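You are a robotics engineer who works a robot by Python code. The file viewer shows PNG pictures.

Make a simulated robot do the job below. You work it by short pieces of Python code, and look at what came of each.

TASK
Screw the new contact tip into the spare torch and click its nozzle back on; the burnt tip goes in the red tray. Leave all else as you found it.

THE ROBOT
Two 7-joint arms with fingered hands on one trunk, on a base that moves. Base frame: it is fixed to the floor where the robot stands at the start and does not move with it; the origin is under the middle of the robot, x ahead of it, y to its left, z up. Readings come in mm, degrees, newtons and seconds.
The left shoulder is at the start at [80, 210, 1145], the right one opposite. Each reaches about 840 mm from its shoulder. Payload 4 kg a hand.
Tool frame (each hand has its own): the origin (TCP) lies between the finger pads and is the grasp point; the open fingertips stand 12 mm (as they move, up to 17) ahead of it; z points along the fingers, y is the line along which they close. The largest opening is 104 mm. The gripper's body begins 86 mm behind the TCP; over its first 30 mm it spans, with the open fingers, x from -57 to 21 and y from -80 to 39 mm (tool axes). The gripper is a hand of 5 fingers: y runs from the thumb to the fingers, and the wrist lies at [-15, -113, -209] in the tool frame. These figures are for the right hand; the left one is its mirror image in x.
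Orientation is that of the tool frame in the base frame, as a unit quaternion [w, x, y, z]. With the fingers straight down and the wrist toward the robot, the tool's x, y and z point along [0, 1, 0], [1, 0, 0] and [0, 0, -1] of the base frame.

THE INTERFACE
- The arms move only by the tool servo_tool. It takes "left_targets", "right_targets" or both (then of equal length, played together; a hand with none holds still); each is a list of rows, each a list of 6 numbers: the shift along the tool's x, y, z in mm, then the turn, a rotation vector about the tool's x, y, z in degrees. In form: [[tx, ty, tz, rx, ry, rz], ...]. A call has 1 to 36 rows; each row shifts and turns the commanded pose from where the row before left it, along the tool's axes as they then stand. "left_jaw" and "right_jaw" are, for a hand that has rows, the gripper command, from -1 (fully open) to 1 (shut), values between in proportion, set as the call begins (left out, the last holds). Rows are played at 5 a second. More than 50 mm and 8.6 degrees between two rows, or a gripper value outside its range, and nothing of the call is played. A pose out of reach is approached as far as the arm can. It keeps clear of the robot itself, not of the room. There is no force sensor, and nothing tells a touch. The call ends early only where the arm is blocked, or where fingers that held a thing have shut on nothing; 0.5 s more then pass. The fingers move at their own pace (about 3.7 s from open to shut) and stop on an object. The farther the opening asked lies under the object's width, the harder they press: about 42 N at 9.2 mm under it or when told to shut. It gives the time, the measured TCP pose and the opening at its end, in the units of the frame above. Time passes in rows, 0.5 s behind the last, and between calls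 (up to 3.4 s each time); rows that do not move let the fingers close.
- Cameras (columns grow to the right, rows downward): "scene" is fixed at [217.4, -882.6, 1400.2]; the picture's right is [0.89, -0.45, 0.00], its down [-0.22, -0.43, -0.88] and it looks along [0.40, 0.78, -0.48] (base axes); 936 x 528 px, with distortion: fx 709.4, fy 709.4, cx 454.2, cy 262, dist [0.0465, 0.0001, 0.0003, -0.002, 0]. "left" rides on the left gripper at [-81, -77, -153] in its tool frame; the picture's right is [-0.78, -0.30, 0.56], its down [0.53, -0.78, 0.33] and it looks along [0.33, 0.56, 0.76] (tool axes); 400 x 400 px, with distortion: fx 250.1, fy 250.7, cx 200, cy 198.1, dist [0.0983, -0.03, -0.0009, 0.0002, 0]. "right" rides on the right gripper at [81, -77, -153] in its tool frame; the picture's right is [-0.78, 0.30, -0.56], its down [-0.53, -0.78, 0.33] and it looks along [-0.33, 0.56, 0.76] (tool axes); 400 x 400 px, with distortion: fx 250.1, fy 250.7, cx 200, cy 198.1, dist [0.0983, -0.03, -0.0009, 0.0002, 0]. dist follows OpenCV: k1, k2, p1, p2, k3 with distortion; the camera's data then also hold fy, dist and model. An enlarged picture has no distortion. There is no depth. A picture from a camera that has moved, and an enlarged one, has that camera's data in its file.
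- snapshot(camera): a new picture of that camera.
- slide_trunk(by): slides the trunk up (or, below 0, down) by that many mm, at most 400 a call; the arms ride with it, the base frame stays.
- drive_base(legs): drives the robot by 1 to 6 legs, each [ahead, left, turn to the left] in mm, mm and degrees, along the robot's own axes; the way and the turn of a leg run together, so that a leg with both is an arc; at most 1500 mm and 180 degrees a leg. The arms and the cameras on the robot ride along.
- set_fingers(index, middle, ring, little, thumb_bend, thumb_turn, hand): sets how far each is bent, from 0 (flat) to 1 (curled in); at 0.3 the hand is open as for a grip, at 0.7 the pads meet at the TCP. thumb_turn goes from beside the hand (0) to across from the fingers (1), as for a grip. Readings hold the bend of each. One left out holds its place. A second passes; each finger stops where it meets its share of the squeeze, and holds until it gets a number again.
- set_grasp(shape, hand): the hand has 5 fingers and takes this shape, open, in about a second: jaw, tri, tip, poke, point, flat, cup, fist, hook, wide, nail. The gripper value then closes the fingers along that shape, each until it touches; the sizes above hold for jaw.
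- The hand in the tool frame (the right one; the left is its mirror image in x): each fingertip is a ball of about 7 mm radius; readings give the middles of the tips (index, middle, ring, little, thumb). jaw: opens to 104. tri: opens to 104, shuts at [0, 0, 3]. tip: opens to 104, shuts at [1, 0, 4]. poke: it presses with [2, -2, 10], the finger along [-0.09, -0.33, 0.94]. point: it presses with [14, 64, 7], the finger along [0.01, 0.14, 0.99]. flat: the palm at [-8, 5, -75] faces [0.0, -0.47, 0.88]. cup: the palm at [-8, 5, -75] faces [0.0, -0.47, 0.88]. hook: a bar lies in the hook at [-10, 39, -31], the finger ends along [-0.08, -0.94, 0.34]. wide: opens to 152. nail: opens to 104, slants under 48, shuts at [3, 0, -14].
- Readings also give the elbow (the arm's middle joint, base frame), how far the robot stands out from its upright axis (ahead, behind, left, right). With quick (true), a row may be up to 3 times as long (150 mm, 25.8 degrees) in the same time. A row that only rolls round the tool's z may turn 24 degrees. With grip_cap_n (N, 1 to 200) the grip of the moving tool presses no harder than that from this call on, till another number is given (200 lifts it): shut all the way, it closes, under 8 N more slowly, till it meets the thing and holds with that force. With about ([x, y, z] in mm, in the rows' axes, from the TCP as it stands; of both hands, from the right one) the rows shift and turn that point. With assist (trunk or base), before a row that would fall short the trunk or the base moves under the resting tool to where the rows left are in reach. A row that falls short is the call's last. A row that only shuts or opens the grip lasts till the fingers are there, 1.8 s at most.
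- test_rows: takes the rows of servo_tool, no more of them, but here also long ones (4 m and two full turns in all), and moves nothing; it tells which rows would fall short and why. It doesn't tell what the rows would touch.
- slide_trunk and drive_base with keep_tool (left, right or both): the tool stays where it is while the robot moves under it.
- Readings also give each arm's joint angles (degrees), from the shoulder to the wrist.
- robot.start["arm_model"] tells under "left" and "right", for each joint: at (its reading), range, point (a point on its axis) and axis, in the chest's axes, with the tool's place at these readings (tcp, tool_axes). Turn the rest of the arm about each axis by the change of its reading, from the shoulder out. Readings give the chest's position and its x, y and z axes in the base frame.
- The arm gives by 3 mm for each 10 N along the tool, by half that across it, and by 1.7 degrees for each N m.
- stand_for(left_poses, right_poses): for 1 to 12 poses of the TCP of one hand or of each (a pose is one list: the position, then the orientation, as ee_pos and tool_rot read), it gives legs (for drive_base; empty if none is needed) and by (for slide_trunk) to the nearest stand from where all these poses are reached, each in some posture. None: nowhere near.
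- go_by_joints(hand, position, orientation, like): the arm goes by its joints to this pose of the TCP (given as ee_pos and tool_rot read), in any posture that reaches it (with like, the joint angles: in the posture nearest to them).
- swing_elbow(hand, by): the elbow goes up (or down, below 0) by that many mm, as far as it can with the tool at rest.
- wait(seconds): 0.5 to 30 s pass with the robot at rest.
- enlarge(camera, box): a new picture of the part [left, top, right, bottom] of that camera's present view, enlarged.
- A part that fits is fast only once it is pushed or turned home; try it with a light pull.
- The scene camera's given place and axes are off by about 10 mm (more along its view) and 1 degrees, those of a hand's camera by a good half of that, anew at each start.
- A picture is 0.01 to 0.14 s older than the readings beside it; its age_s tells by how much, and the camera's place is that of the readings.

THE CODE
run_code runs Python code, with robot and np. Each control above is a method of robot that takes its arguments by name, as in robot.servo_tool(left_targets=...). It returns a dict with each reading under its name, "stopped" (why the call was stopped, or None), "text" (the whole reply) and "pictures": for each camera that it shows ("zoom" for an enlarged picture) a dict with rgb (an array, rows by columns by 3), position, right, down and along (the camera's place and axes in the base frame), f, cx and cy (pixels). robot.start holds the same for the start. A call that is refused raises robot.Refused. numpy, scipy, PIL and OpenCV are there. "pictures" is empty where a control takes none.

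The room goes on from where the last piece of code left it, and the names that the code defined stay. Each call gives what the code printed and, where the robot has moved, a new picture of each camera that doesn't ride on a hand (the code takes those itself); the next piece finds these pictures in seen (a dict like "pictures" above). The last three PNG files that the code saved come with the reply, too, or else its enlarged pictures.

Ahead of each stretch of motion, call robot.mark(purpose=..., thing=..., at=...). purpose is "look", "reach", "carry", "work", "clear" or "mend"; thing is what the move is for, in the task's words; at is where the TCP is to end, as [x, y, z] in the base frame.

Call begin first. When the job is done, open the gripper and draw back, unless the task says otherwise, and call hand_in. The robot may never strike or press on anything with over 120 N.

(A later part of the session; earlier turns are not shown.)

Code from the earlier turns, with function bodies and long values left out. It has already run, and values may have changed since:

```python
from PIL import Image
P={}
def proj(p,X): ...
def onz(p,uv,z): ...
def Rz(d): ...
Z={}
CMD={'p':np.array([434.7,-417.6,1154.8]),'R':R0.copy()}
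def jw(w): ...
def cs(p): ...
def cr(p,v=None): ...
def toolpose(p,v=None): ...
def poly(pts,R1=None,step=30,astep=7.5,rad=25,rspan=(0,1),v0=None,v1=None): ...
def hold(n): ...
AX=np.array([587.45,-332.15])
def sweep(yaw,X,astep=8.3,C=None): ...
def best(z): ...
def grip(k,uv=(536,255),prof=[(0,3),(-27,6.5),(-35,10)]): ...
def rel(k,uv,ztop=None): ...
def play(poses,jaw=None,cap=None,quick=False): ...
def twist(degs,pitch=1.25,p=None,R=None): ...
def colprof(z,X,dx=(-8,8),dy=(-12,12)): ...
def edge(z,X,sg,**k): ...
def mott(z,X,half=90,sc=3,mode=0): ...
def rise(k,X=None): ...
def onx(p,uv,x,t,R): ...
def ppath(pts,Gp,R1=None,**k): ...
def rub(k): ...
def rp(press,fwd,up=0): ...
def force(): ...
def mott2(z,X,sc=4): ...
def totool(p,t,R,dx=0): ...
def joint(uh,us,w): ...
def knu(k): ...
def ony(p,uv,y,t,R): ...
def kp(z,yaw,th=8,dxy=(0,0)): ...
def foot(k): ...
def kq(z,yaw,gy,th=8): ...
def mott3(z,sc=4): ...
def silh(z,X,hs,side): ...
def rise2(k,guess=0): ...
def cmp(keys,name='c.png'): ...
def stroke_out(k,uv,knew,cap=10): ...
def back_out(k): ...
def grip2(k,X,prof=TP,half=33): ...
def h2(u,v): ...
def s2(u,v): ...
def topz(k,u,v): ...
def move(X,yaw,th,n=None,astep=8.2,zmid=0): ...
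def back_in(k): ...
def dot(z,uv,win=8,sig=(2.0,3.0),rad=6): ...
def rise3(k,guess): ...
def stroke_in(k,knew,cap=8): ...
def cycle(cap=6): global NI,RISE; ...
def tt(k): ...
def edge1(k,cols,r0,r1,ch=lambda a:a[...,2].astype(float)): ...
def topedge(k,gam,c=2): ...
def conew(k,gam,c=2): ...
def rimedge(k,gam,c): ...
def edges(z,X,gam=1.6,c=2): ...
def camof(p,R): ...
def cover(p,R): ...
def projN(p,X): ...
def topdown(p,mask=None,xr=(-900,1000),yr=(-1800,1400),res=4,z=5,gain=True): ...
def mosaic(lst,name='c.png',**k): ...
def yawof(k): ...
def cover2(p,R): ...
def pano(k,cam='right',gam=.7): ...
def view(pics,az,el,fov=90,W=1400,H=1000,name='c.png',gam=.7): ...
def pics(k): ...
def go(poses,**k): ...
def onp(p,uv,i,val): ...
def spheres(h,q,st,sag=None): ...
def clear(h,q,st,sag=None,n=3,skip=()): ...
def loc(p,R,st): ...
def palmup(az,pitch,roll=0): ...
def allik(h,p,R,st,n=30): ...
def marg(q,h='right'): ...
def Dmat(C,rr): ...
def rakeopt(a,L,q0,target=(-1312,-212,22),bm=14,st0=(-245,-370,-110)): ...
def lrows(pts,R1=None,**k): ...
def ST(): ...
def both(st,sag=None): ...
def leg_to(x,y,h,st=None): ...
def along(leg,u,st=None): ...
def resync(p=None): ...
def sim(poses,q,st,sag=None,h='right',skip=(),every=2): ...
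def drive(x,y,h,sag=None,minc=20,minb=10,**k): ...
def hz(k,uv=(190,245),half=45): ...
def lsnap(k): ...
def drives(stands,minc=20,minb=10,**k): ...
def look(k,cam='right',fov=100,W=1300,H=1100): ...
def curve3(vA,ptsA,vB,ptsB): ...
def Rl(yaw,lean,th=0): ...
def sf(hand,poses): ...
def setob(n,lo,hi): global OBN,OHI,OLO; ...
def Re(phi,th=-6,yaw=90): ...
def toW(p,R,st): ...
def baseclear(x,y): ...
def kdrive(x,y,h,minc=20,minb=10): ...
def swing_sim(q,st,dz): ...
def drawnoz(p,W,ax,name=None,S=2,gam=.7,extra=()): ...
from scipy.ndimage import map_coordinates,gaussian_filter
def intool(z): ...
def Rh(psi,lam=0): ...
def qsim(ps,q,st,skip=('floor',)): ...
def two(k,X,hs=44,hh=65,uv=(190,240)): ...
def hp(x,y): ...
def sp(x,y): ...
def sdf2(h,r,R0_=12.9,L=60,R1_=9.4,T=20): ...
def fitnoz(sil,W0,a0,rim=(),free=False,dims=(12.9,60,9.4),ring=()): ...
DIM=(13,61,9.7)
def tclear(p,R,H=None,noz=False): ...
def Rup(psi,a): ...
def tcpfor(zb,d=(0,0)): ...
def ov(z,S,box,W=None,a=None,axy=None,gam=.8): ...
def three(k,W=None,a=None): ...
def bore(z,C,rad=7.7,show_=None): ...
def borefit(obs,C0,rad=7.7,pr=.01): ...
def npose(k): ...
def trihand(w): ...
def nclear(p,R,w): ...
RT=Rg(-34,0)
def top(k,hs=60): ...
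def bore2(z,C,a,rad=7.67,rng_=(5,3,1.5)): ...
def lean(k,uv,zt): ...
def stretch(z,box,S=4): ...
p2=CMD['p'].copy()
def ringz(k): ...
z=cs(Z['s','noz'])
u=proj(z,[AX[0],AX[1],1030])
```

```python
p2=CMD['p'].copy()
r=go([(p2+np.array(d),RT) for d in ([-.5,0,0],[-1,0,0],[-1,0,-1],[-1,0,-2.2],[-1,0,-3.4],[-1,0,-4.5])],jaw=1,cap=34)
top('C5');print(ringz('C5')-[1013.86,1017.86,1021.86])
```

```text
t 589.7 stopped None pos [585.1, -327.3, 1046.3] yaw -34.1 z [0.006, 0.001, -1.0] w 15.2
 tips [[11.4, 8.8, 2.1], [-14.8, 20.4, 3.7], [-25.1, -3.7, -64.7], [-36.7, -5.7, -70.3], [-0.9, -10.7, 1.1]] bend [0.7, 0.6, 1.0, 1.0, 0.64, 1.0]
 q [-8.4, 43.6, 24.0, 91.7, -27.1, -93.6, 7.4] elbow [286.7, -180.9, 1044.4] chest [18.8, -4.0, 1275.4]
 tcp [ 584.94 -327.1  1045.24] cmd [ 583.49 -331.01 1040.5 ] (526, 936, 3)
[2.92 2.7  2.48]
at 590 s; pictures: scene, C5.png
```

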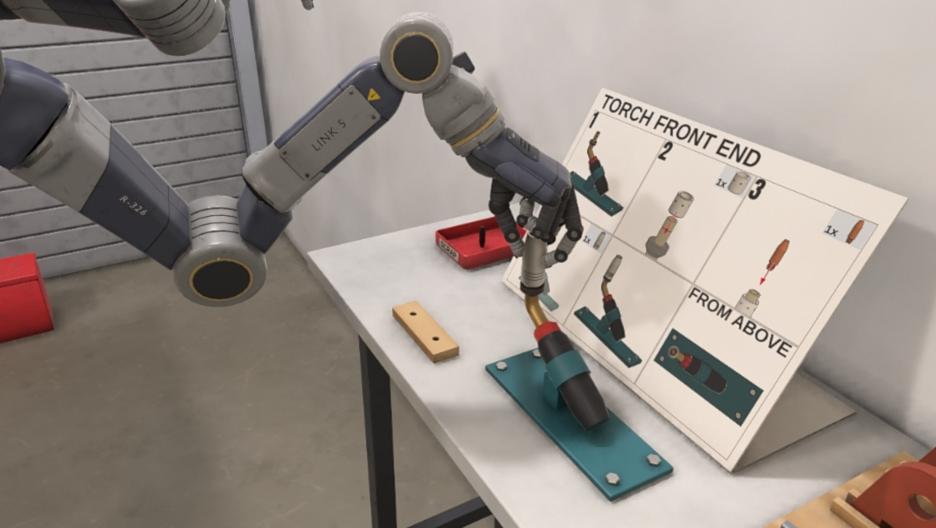

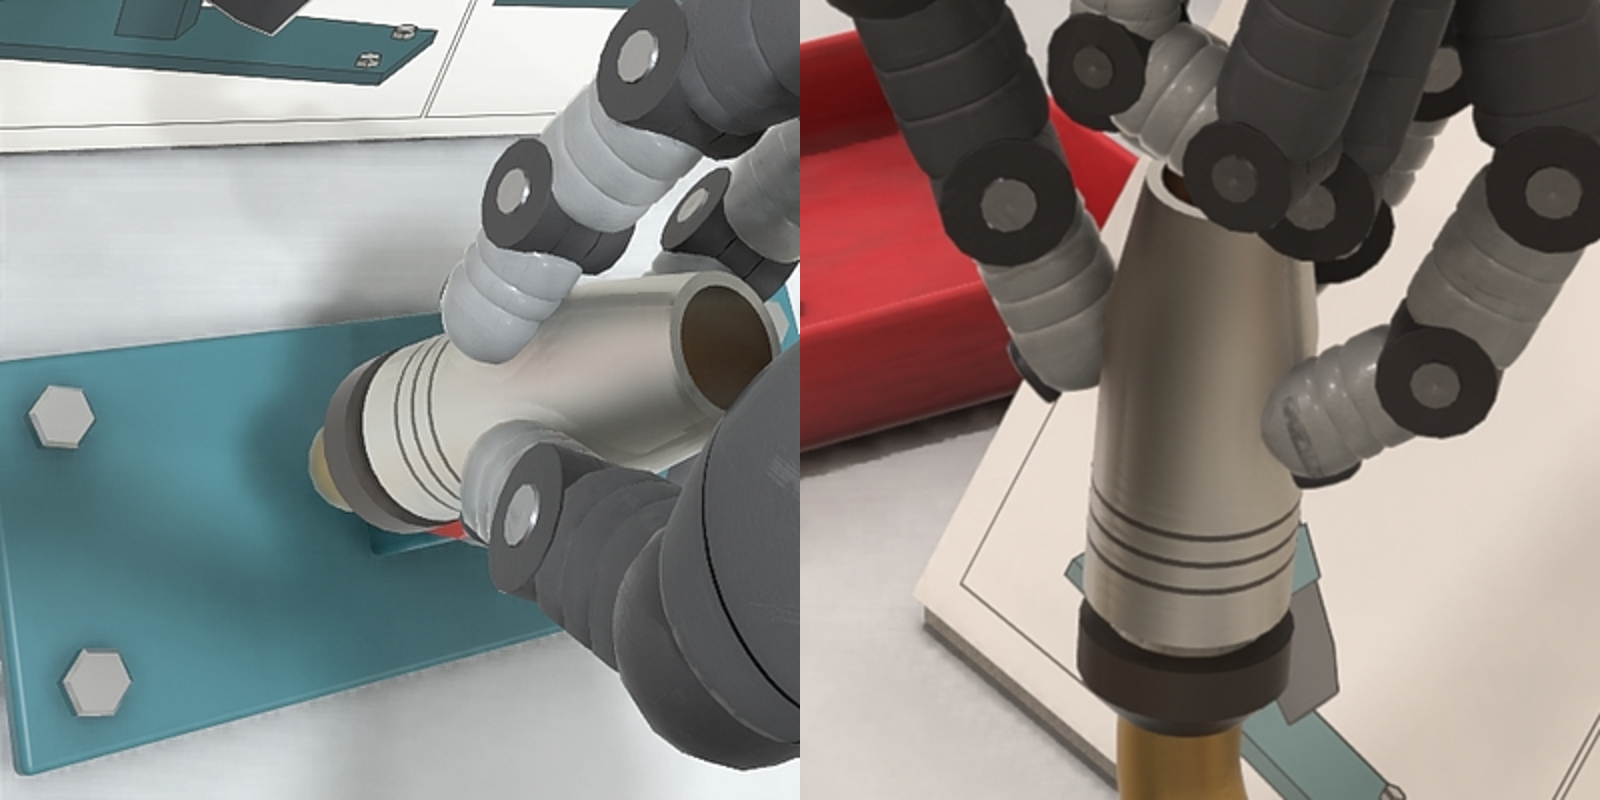

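```python
p2=CMD['p'].copy()
r=go([(p2+np.array(d),RT) for d in ([.5,.5,2],[1,.5,4],[2,0,5],[2.5,0,6])],jaw=jw(40))
top('C6');print(ringz('C6')-[1013.86,1017.86,1021.86])
```

```text
t 591.0 stopped None pos [588.1, -332.8, 1046.2] yaw -34.2 z [0.001, 0.003, -1.0] w 42.2
 tips [[9.3, 27.7, 4.2], [-9.6, 26.1, 4.0], [-24.8, -6.6, -58.0], [-36.7, -8.2, -63.7], [-0.2, -29.2, 2.9]] bend [0.54, 0.54, 0.97, 0.97, 0.53, 1.0]
 q [-8.0, 44.3, 24.1, 91.1, -27.4, -94.0, 7.0] elbow [289.1, -181.9, 1046.4] chest [19.3, -7.2, 1275.9]
 tcp [ 586.87 -332.07 1045.99] cmd [ 585.99 -331.01 1046.5 ] (526, 936, 3)
[2.84 2.6  2.38]
at 591 s; pictures: scene, C6.png
```

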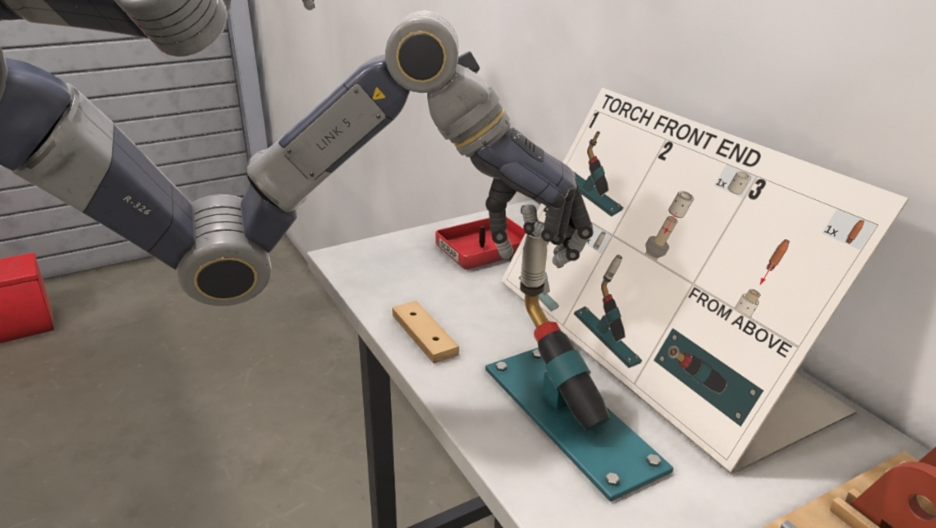

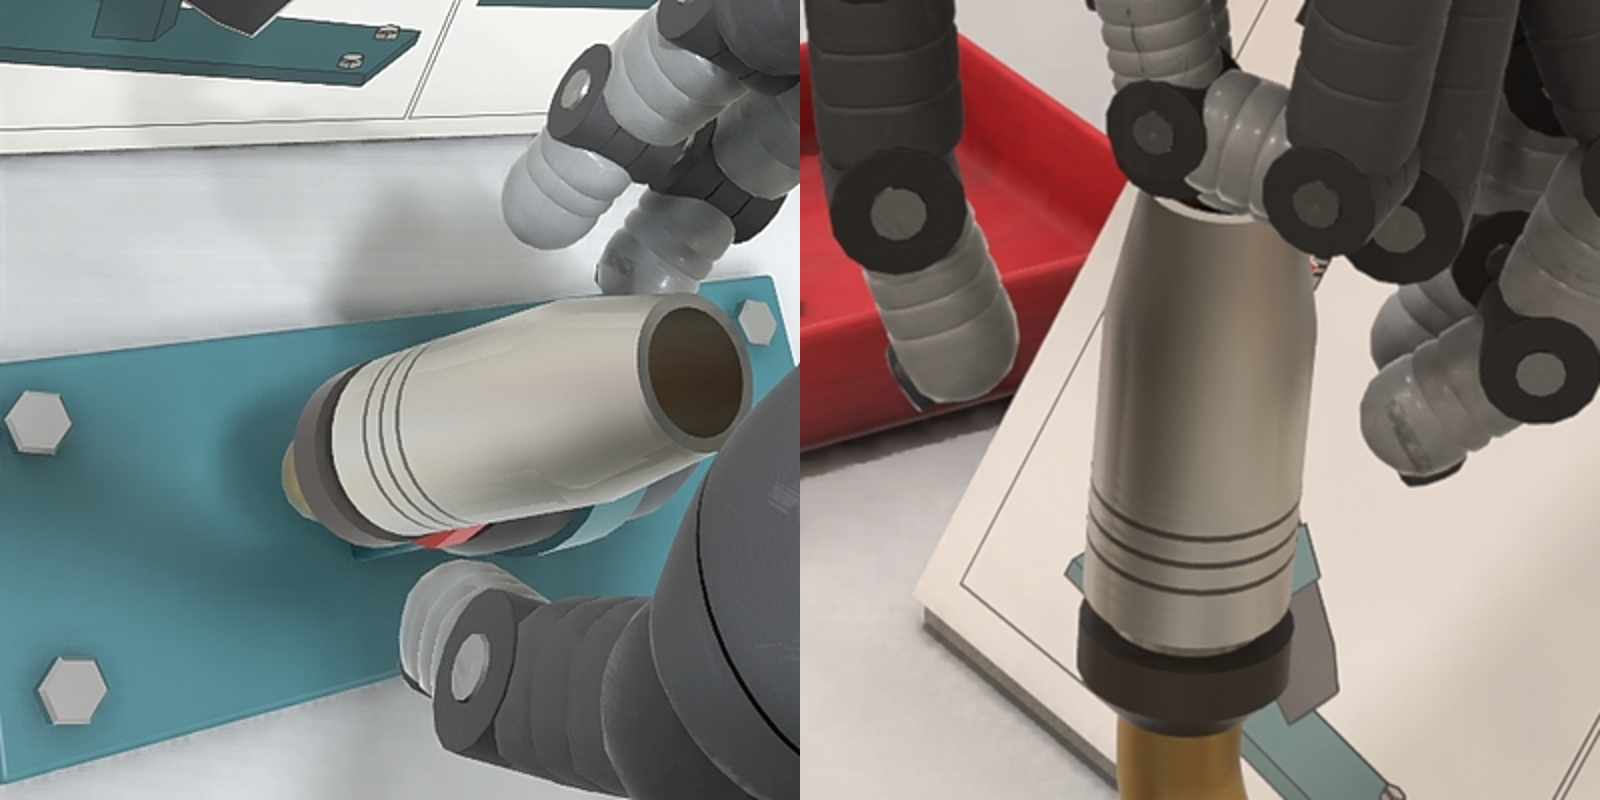

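```python
def lean(k,uv,zt,a0_=(0,0,1)):
    zh=cr(Z[k,'h']);C,a,rad,sd=bore2(zh,onz(zh,hp(*uv),zt),np.array(a0_,float));t,R=toolpose(Z[k,'h'])
    print(k,'top',C-[AX[0],AX[1],0],'tilt',np.degrees(a[:2]),'in tool x,y',np.degrees(RT.T@a)[:2],round(rad,2),round(sd,3),'bottom',C-61*a-[AX[0],AX[1],0]);return C,a
C,a=lean('C6',(695,372),1070,(0,-.1,1))
zh=cr(Z['C6','h']);zs=cs(Z['C6','s'])
sil=[(zh,hp(*u)) for u in [(400,349),(480,322),(560,297),(640,294),(440,530),(520,513),(585,498),(660,470)]]+[(zs,sp(*u)) for u in [(1085,570),(1092,460),(1104,330),(1125,245),(1292,590),(1304,460),(1317,330),(1313,270)]]
rim=[(zs,sp(*u)) for u in [(1100,620),(1140,644),(1185,651),(1235,645),(1275,624)]]+[(zh,hp(*u)) for u in [(331,430),(345,490),(342,383)]]
W,a=fitnoz(sil,C-61*a,a,rim,dims=DIM);print(W-[AX[0],AX[1],0],np.degrees(a[:2]))
```

```text
C6 top [  -2.22   -2.88 1070.22] tilt [-2.13 -4.97] in tool x,y [-5.31  1.01] 7.61 0.02 bottom [   0.05    2.41 1009.49]
W [ 587.94 -330.92 1008.58] axis [-0.033, -0.087, 0.996] dims (13, 61, 9.7) res [-0.07 -0.03 -0.22 -0.68  0.26 -0.07 -0.46 -0.56 -0.21  0.04 -0.12 -0.33  0.12 -0.09 -0.17 -0.11  0.08  0.24 -0.03 -0.27 -0.35 -0.24 -0.21  0.27]
[   0.49    1.23 1008.58] [-1.87 -4.99]
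at 591 s; pictures: none, as the robot has not moved
```

```python
robot.mark(purpose='mend',thing='nozzle',at=[586.5,-331,1046])
p2=CMD['p'].copy()
r=go([(p2+RT@[-.8,0,0],RT)]*6+[(p2+RT@[d,-.3,0],RT) for d in (0,.8,1.3)],jaw=1,cap=10)
top('C7');print(ringz('C7')-[1013.86,1017.86,1021.86])
```

```text
t 594.6 stopped None pos [588.2, -332.5, 1046.5] yaw -34.2 z [0.001, 0.003, -1.0] w 19.9
 tips [[7.9, 16.7, 4.5], [-8.9, 17.7, 3.3], [-25.7, -3.2, -65.8], [-37.5, -5.8, -69.9], [-0.4, -17.0, 3.1]] bend [0.63, 0.62, 1.0, 1.0, 0.63, 1.0]
 q [-8.0, 44.3, 24.0, 91.2, -27.4, -94.0, 7.1] elbow [289.1, -181.9, 1046.4] chest [19.2, -7.7, 1275.9]
 tcp [ 586.95 -331.76 1046.23] cmd [ 586.47 -329.76 1046.5 ] (526, 936, 3)
[3.38 3.24 3.1 ]
at 595 s; pictures: scene, C7.png
```

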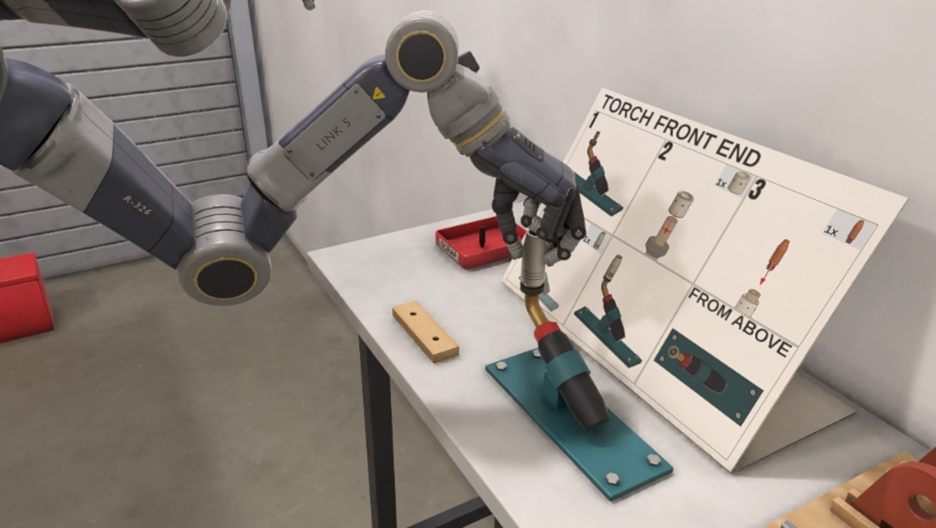

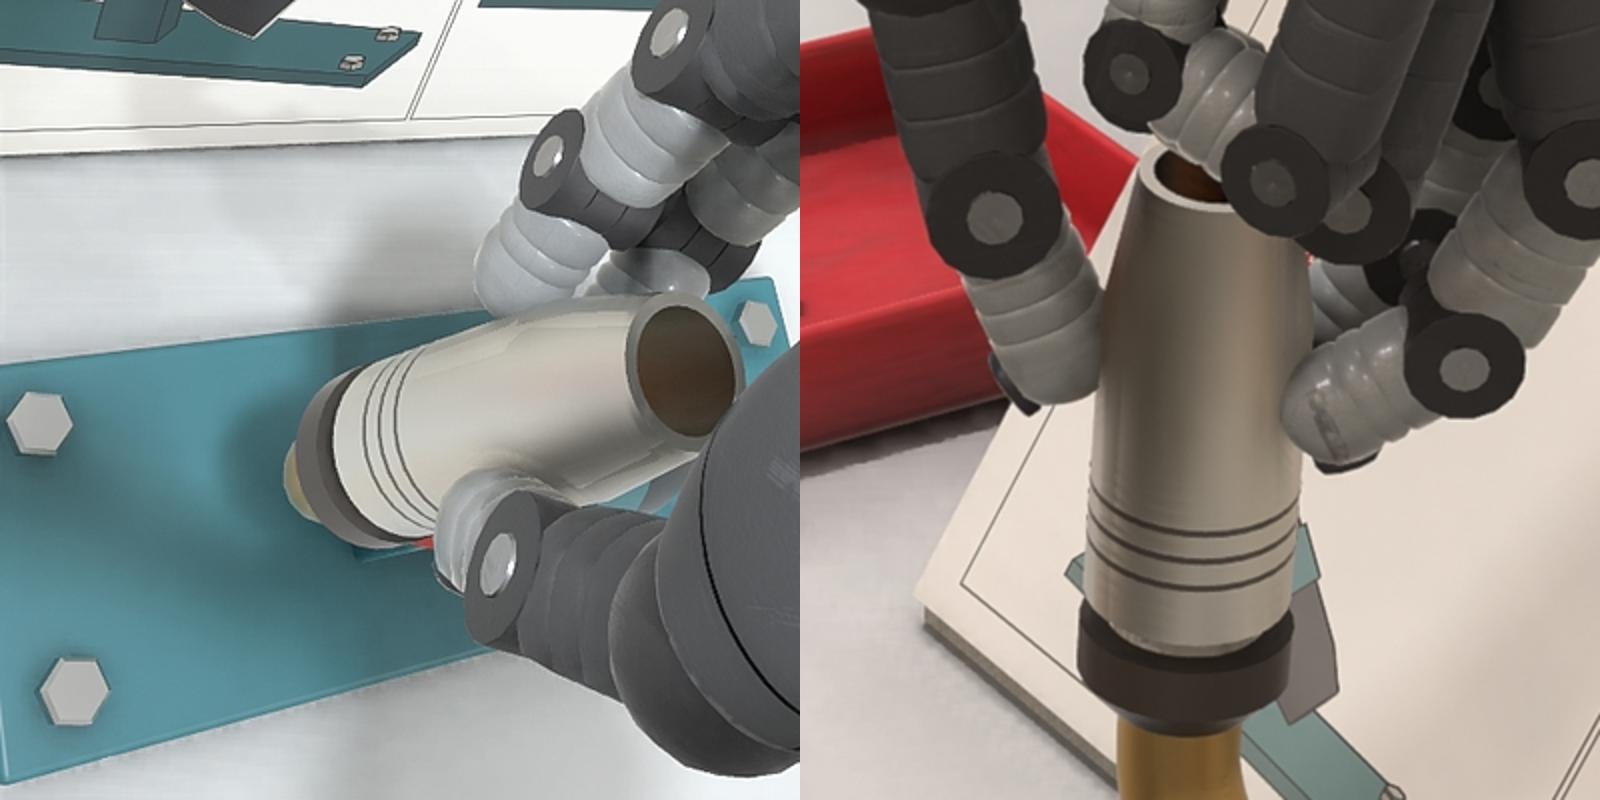

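```python
C,a=lean('C7',(685,371),1070,(0,-.05,1))
d=-np.r_[a[:2],0];d=d*22+d/np.linalg.norm(d)*.6;print(d)
p2=CMD['p'].copy()
r=go([(p2+d*u,RT) for u in (.5,1)])
top('C8');print(ringz('C8')-[1013.86,1017.86,1021.86])
```

```text
C7 top [  -1.91   -0.83 1070.76] tilt [-2.04 -3.11] in tool x,y [-3.72  0.05] 7.56 0.084 bottom [   0.26    2.48 1009.89]
[ 1.11  1.69 -0.  ]
t 595.2 stopped None pos [587.9, -330.9, 1045.5] yaw -34.2 z [-0.002, 0.004, -1.0] w 19.9
 tips [[7.9, 16.7, 4.5], [-8.9, 17.7, 3.3], [-25.7, -3.2, -65.8], [-37.5, -5.8, -69.9], [-0.4, -17.0, 3.1]] bend [0.63, 0.62, 1.0, 1.0, 0.63, 1.0]
 q [-8.1, 44.5, 23.9, 90.8, -27.6, -94.0, 7.3] elbow [290.7, -185.7, 1047.2] chest [20.2, -7.9, 1274.3]
 tcp [ 587.54 -330.59 1046.42] cmd [ 587.58 -328.07 1046.5 ] (526, 936, 3)
[3.94 3.9  3.84]
at 595 s; pictures: scene, C8.png
```

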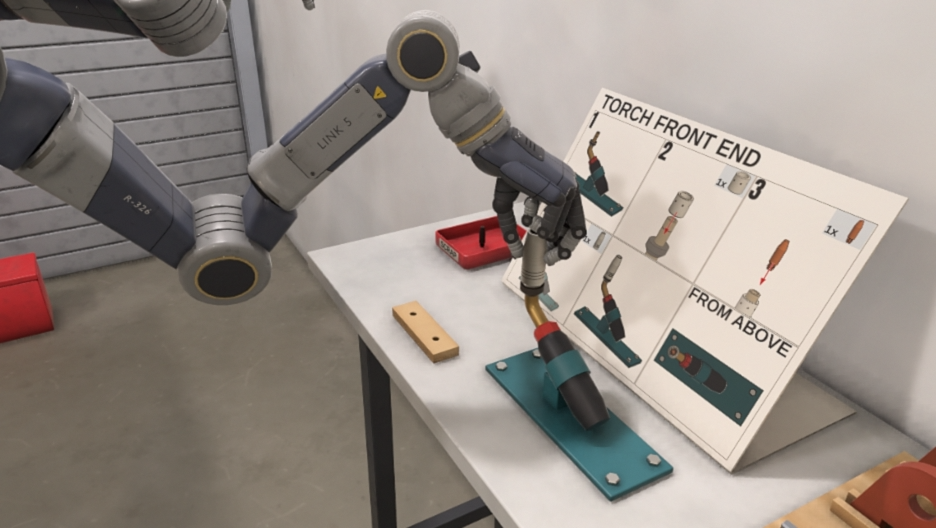

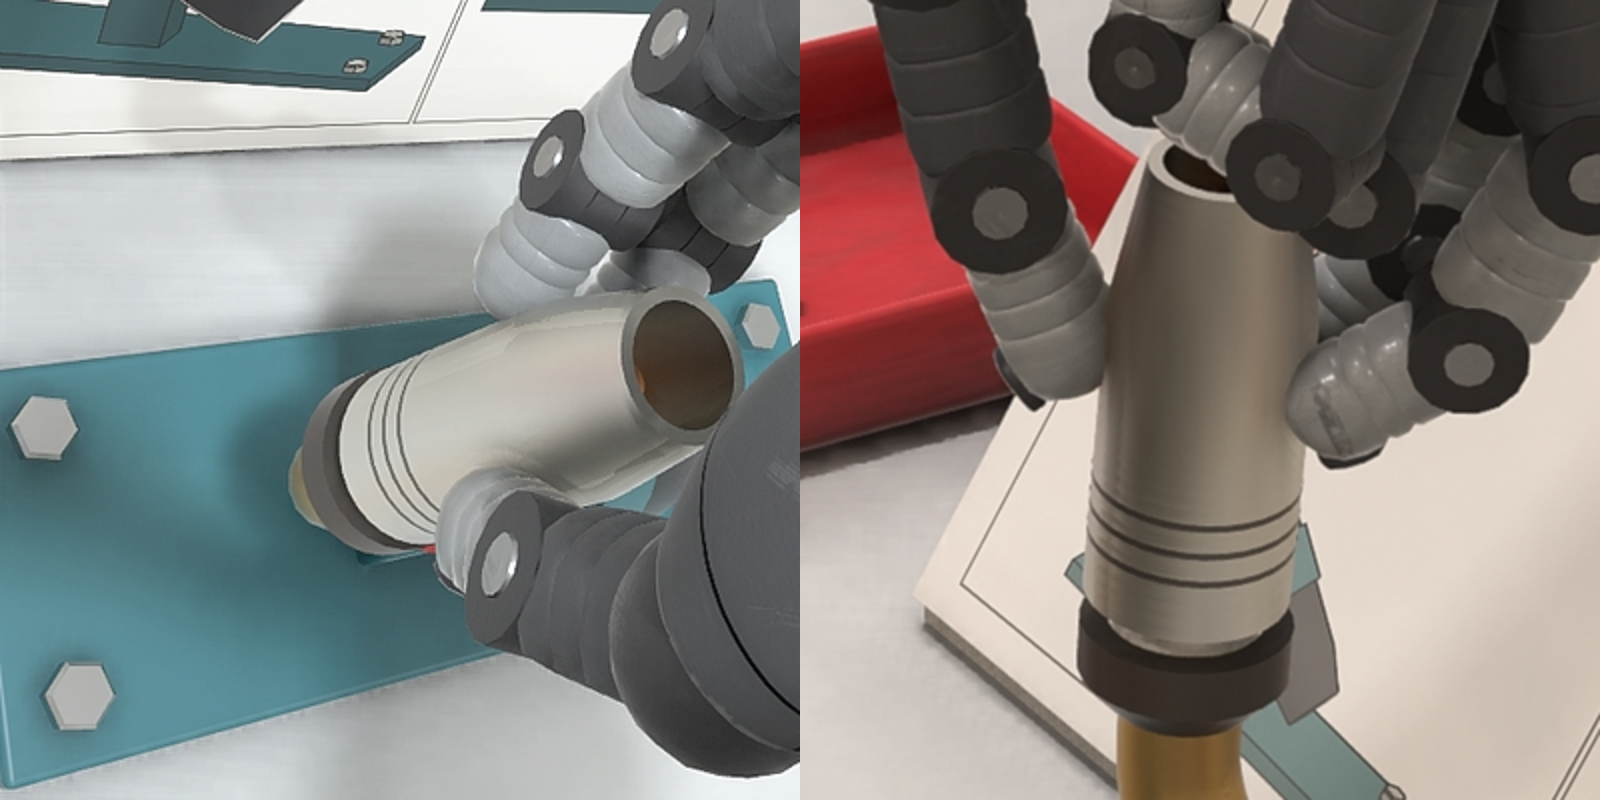

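```python
robot.mark(purpose='work',thing='nozzle',at=[585.6,-331.3,1076])
p2=CMD['p'].copy();hv=np.array([AX[0],AX[1],1090])-RT@[-.3+.7,1.9,0]+[-.4,1.2,0]
r=go(hold(2)+poly([hv],step=10),jaw=jw(30))
r=play(hold(5),jaw=1,cap=15)
two('C9',[AX[0],AX[1],1050],60,50,(185,245))
```

```text
t 598.1 stopped None pos [586.6, -330.5, 1087.7] yaw -34.2 z [-0.002, 0.004, -1.0] w 29.7
 tips [[8.4, 21.4, 3.9], [-9.1, 22.4, 4.3], [-24.8, -7.1, -54.9], [-35.9, -7.6, -62.2], [0.0, -23.4, 2.8]] bend [0.58, 0.58, 0.95, 0.96, 0.58, 1.0]
 q [-7.1, 50.4, 22.3, 91.4, -29.4, -99.9, 5.0] elbow [313.5, -184.3, 1069.7] chest [20.7, -7.4, 1275.0]
t 600.7 stopped None pos [586.8, -331.2, 1089.2] yaw -34.2 z [-0.002, 0.004, -1.0] w 0.0
 tips [[9.4, 3.5, 4.0], [-8.9, 4.0, 3.3], [-24.8, -6.3, -60.4], [-37.2, -7.1, -68.3], [0.0, -5.3, 3.0]] bend [0.7, 0.71, 0.99, 1.0, 0.7, 1.0]
 q [-6.9, 50.4, 22.4, 91.4, -29.4, -99.8, 4.9] elbow [310.6, -184.4, 1069.8] chest [20.7, -7.4, 1275.0]
 tcp [ 585.45 -330.59 1089.57] cmd [ 585.25 -330.22 1090.  ] (526, 936, 3)
at 601 s; pictures: scene, C9.png
```

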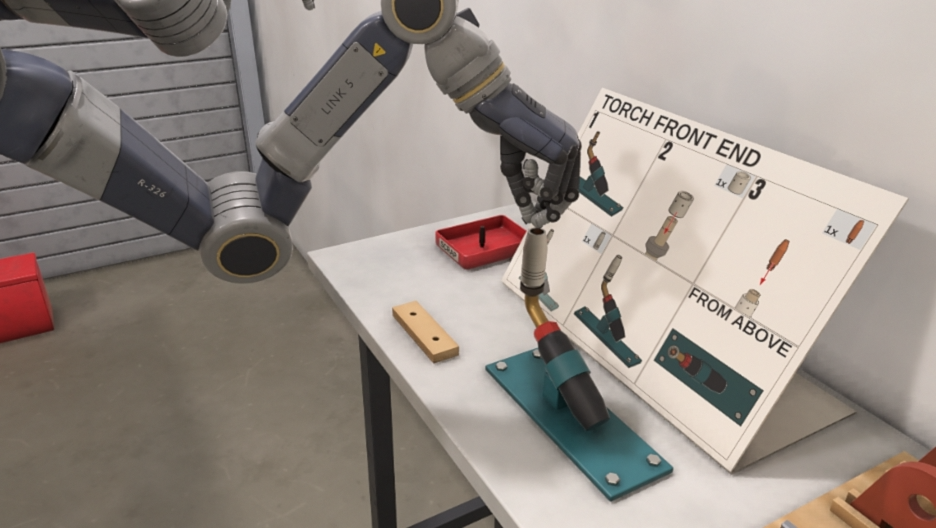

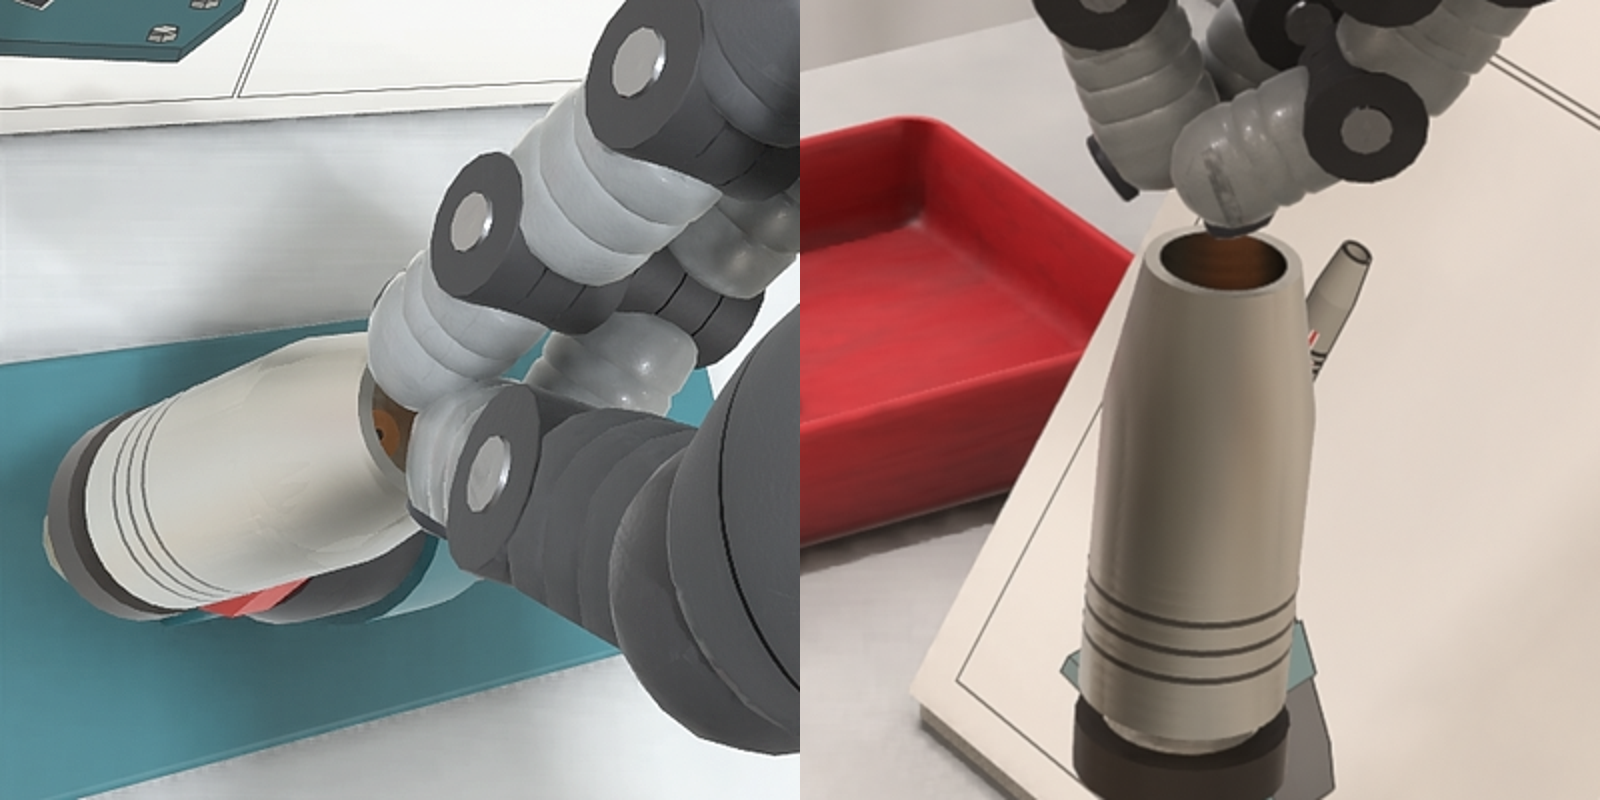

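```python
p2=CMD['p']+RT@[-.8,1.5,0]
r=go([(np.r_[p2[:2],z_],RT) for z_ in (1087,1083.5,1080.5,1078,1075.5,1073,1071,1069.5)])
two('C10',[AX[0],AX[1],1045],60,50,(185,245));print(ringz('C10')-[1013.86,1017.86,1021.86])
```

```text
t 602.8 stopped None pos [586.2, -333.4, 1076.3] yaw -34.3 z [0.012, 0.002, -1.0] w 0.0
 tips [[9.0, 2.4, 4.3], [-9.3, 0.9, 1.4], [-25.5, -5.1, -64.8], [-36.1, -5.8, -69.7], [1.2, -5.4, 1.8]] bend [0.71, 0.72, 1.0, 1.0, 0.71, 1.0]
 q [-7.2, 48.2, 22.9, 91.5, -28.4, -97.3, 5.9] elbow [303.3, -183.7, 1061.9] chest [18.8, -5.1, 1274.9]
 tcp [ 586.02 -332.37 1076.69] cmd [ 586.05 -331.72 1069.5 ] (526, 936, 3)
[0.54 0.62 0.66]
at 603 s; pictures: scene, C10.png
```

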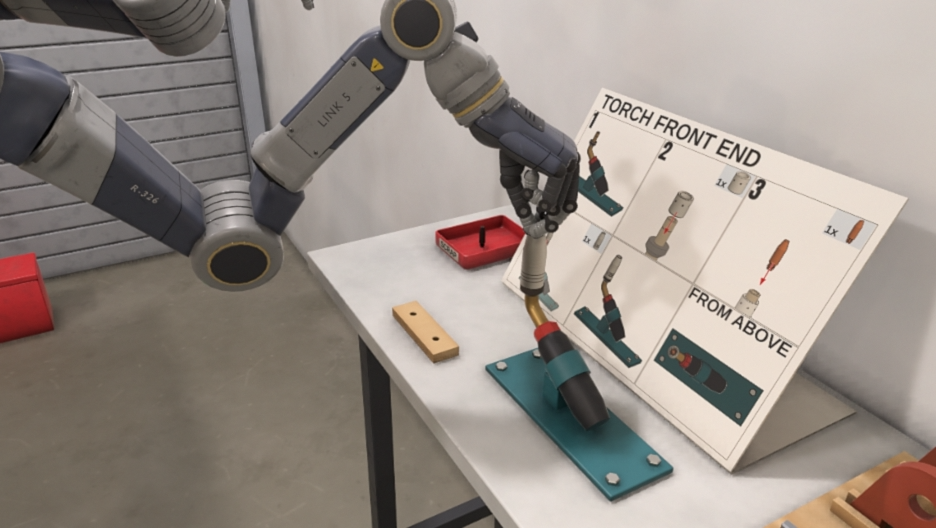

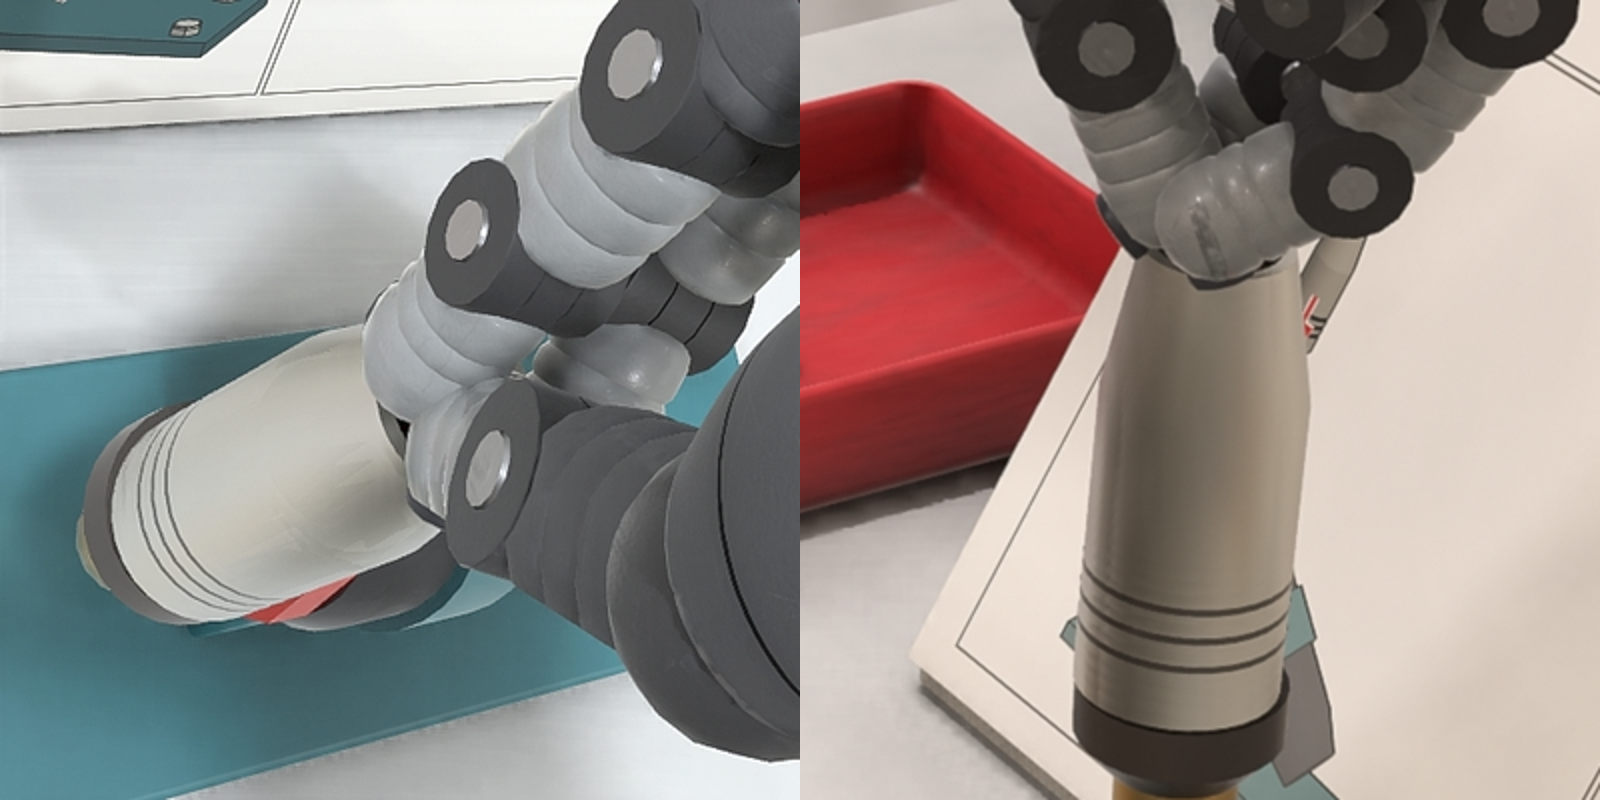

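```python
r=go([(np.r_[p2[:2],z_],RT) for z_ in (1068,1066.5,1065.2)])
two('C11',[AX[0],AX[1],1045],60,50,(185,245));print(ringz('C11')-[1013.86,1017.86,1021.86])
def cmp0(k):
    zo=P['s_noz'];zn=Z[k,'s'];d=np.array([AX[0],AX[1],1030])-cs(zo)['position'];az=np.degrees(np.arctan2(d[1],d[0]));el=np.degrees(np.arcsin(d[2]/np.linalg.norm(d)))
    A=[view([cs(q_)],az,el,4,500,800,None,1)['rgb'] for q_ in (zo,zn)];g=[a_.mean(2) for a_ in A]
    Image.fromarray(np.hstack(A+[np.dstack([g[0],g[1],g[1]]).astype(np.uint8)])).save('z.png')
cmp0('C11')
```

```text
t 603.6 stopped None pos [586.0, -331.7, 1075.3] yaw -34.3 z [0.018, 0.0, -1.0] w 0.0
 tips [[8.7, -0.2, 2.6], [-9.6, 0.8, 2.0], [-24.7, -3.9, -66.2], [-36.1, -5.8, -69.7], [-0.2, -5.3, 2.2]] bend [0.7, 0.72, 1.0, 1.0, 0.71, 1.0]
 q [-7.2, 47.8, 23.0, 91.6, -28.2, -96.9, 6.0] elbow [304.5, -184.3, 1056.2] chest [18.0, -5.6, 1274.8]
 tcp [ 585.35 -331.25 1075.81] cmd [ 586.05 -331.72 1065.2 ] (526, 936, 3)
[0.42 0.46 0.54]
at 604 s; pictures: scene, C11.png, z.png
```

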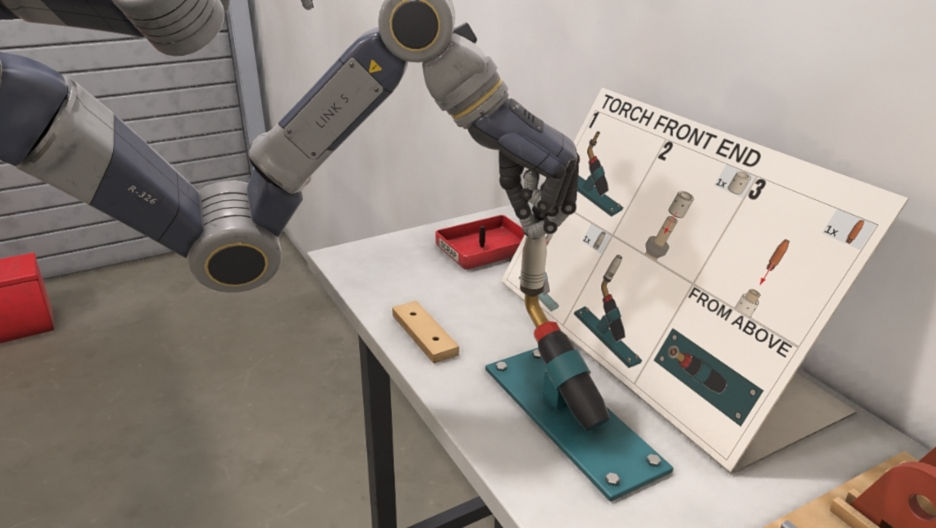

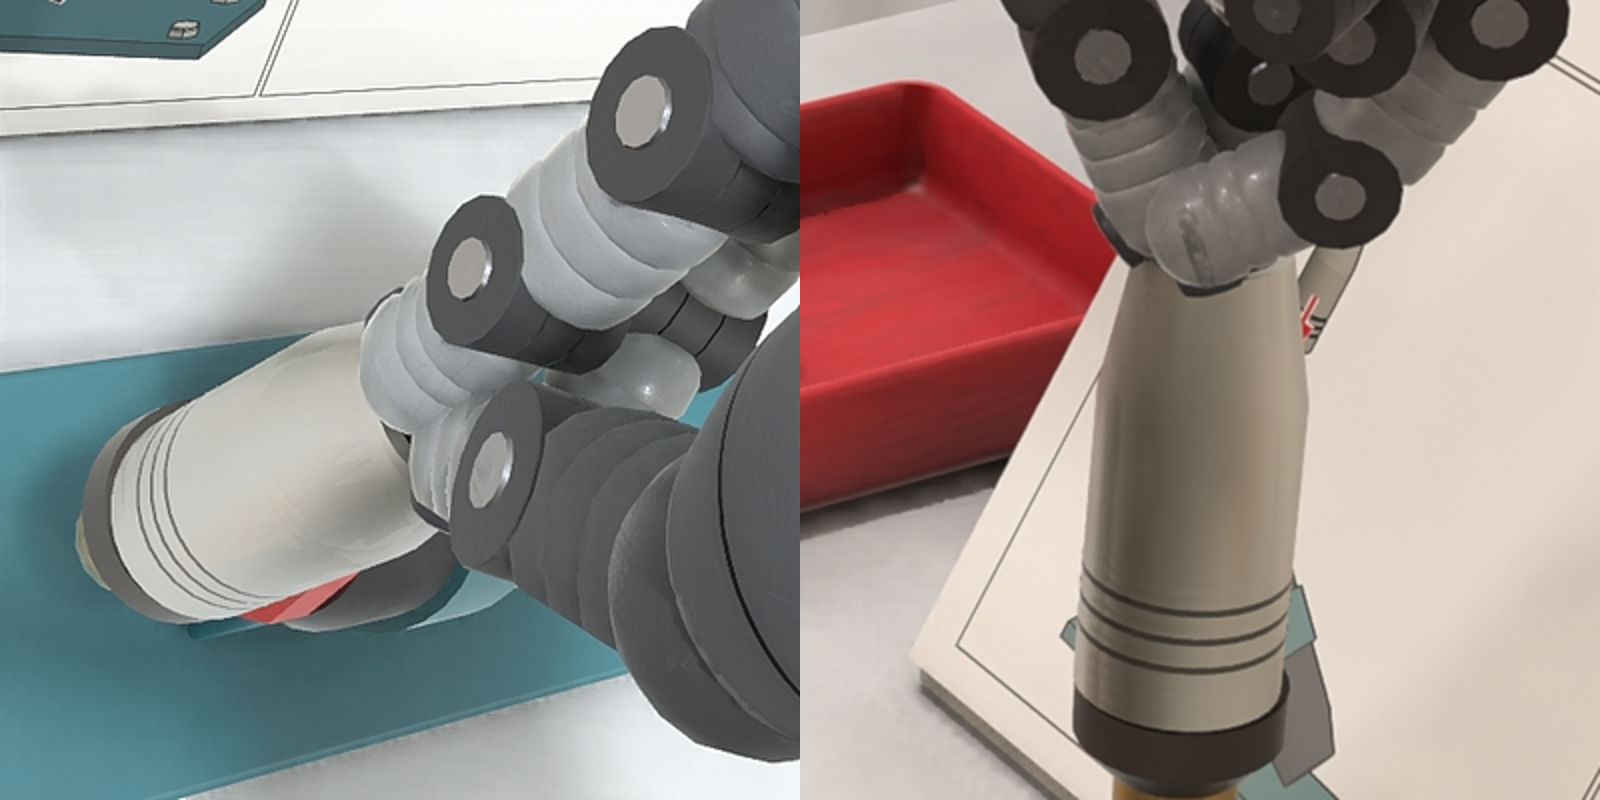

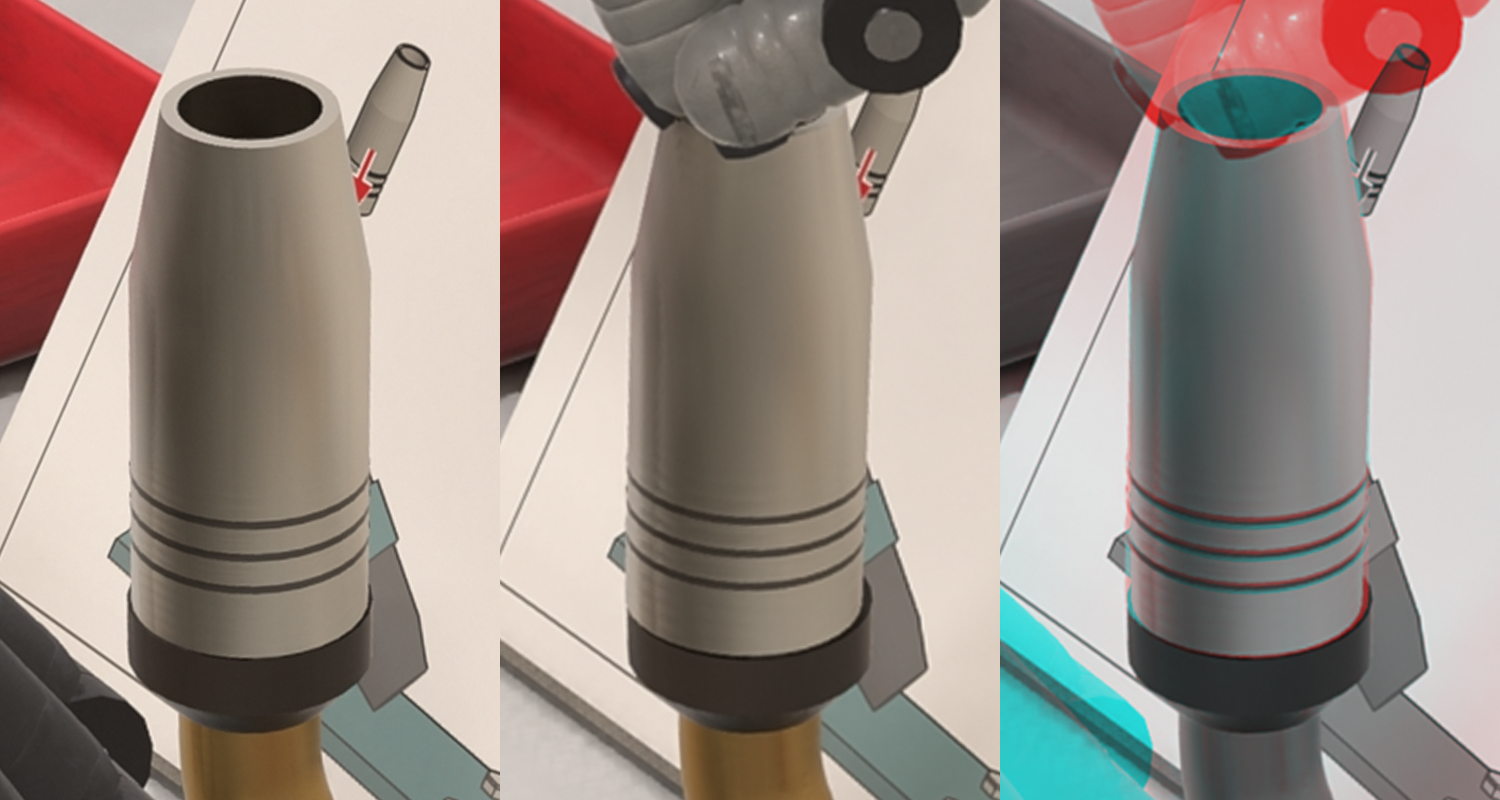

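```python
p3=CMD['p'].copy()
r=go([(p3+RT@np.array([-1.8,-1.2,.8])*u,RT) for u in (.5,1)])
two('C12',[AX[0],AX[1],1045],60,50,(185,245));print(ringz('C12')-[1013.86,1017.86,1021.86]);cmp0('C12')
```

```text
t 604.2 stopped None pos [585.5, -331.7, 1075.2] yaw -34.2 z [0.019, 0.003, -1.0] w 0.0
 tips [[8.7, -0.2, 2.6], [-9.6, 0.8, 2.0], [-24.7, -3.9, -66.2], [-36.1, -5.8, -69.7], [-0.2, -5.3, 2.2]] bend [0.7, 0.72, 1.0, 1.0, 0.71, 1.0]
 q [-7.1, 47.7, 23.1, 91.9, -28.1, -96.9, 5.9] elbow [303.5, -184.1, 1059.4] chest [18.3, -5.5, 1274.7]
 tcp [ 585.42 -330.96 1074.86] cmd [ 584.05 -332.54 1064.4 ] (526, 936, 3)
[0.3  0.34 0.4 ]
at 604 s; pictures: scene, C12.png, z.png
```

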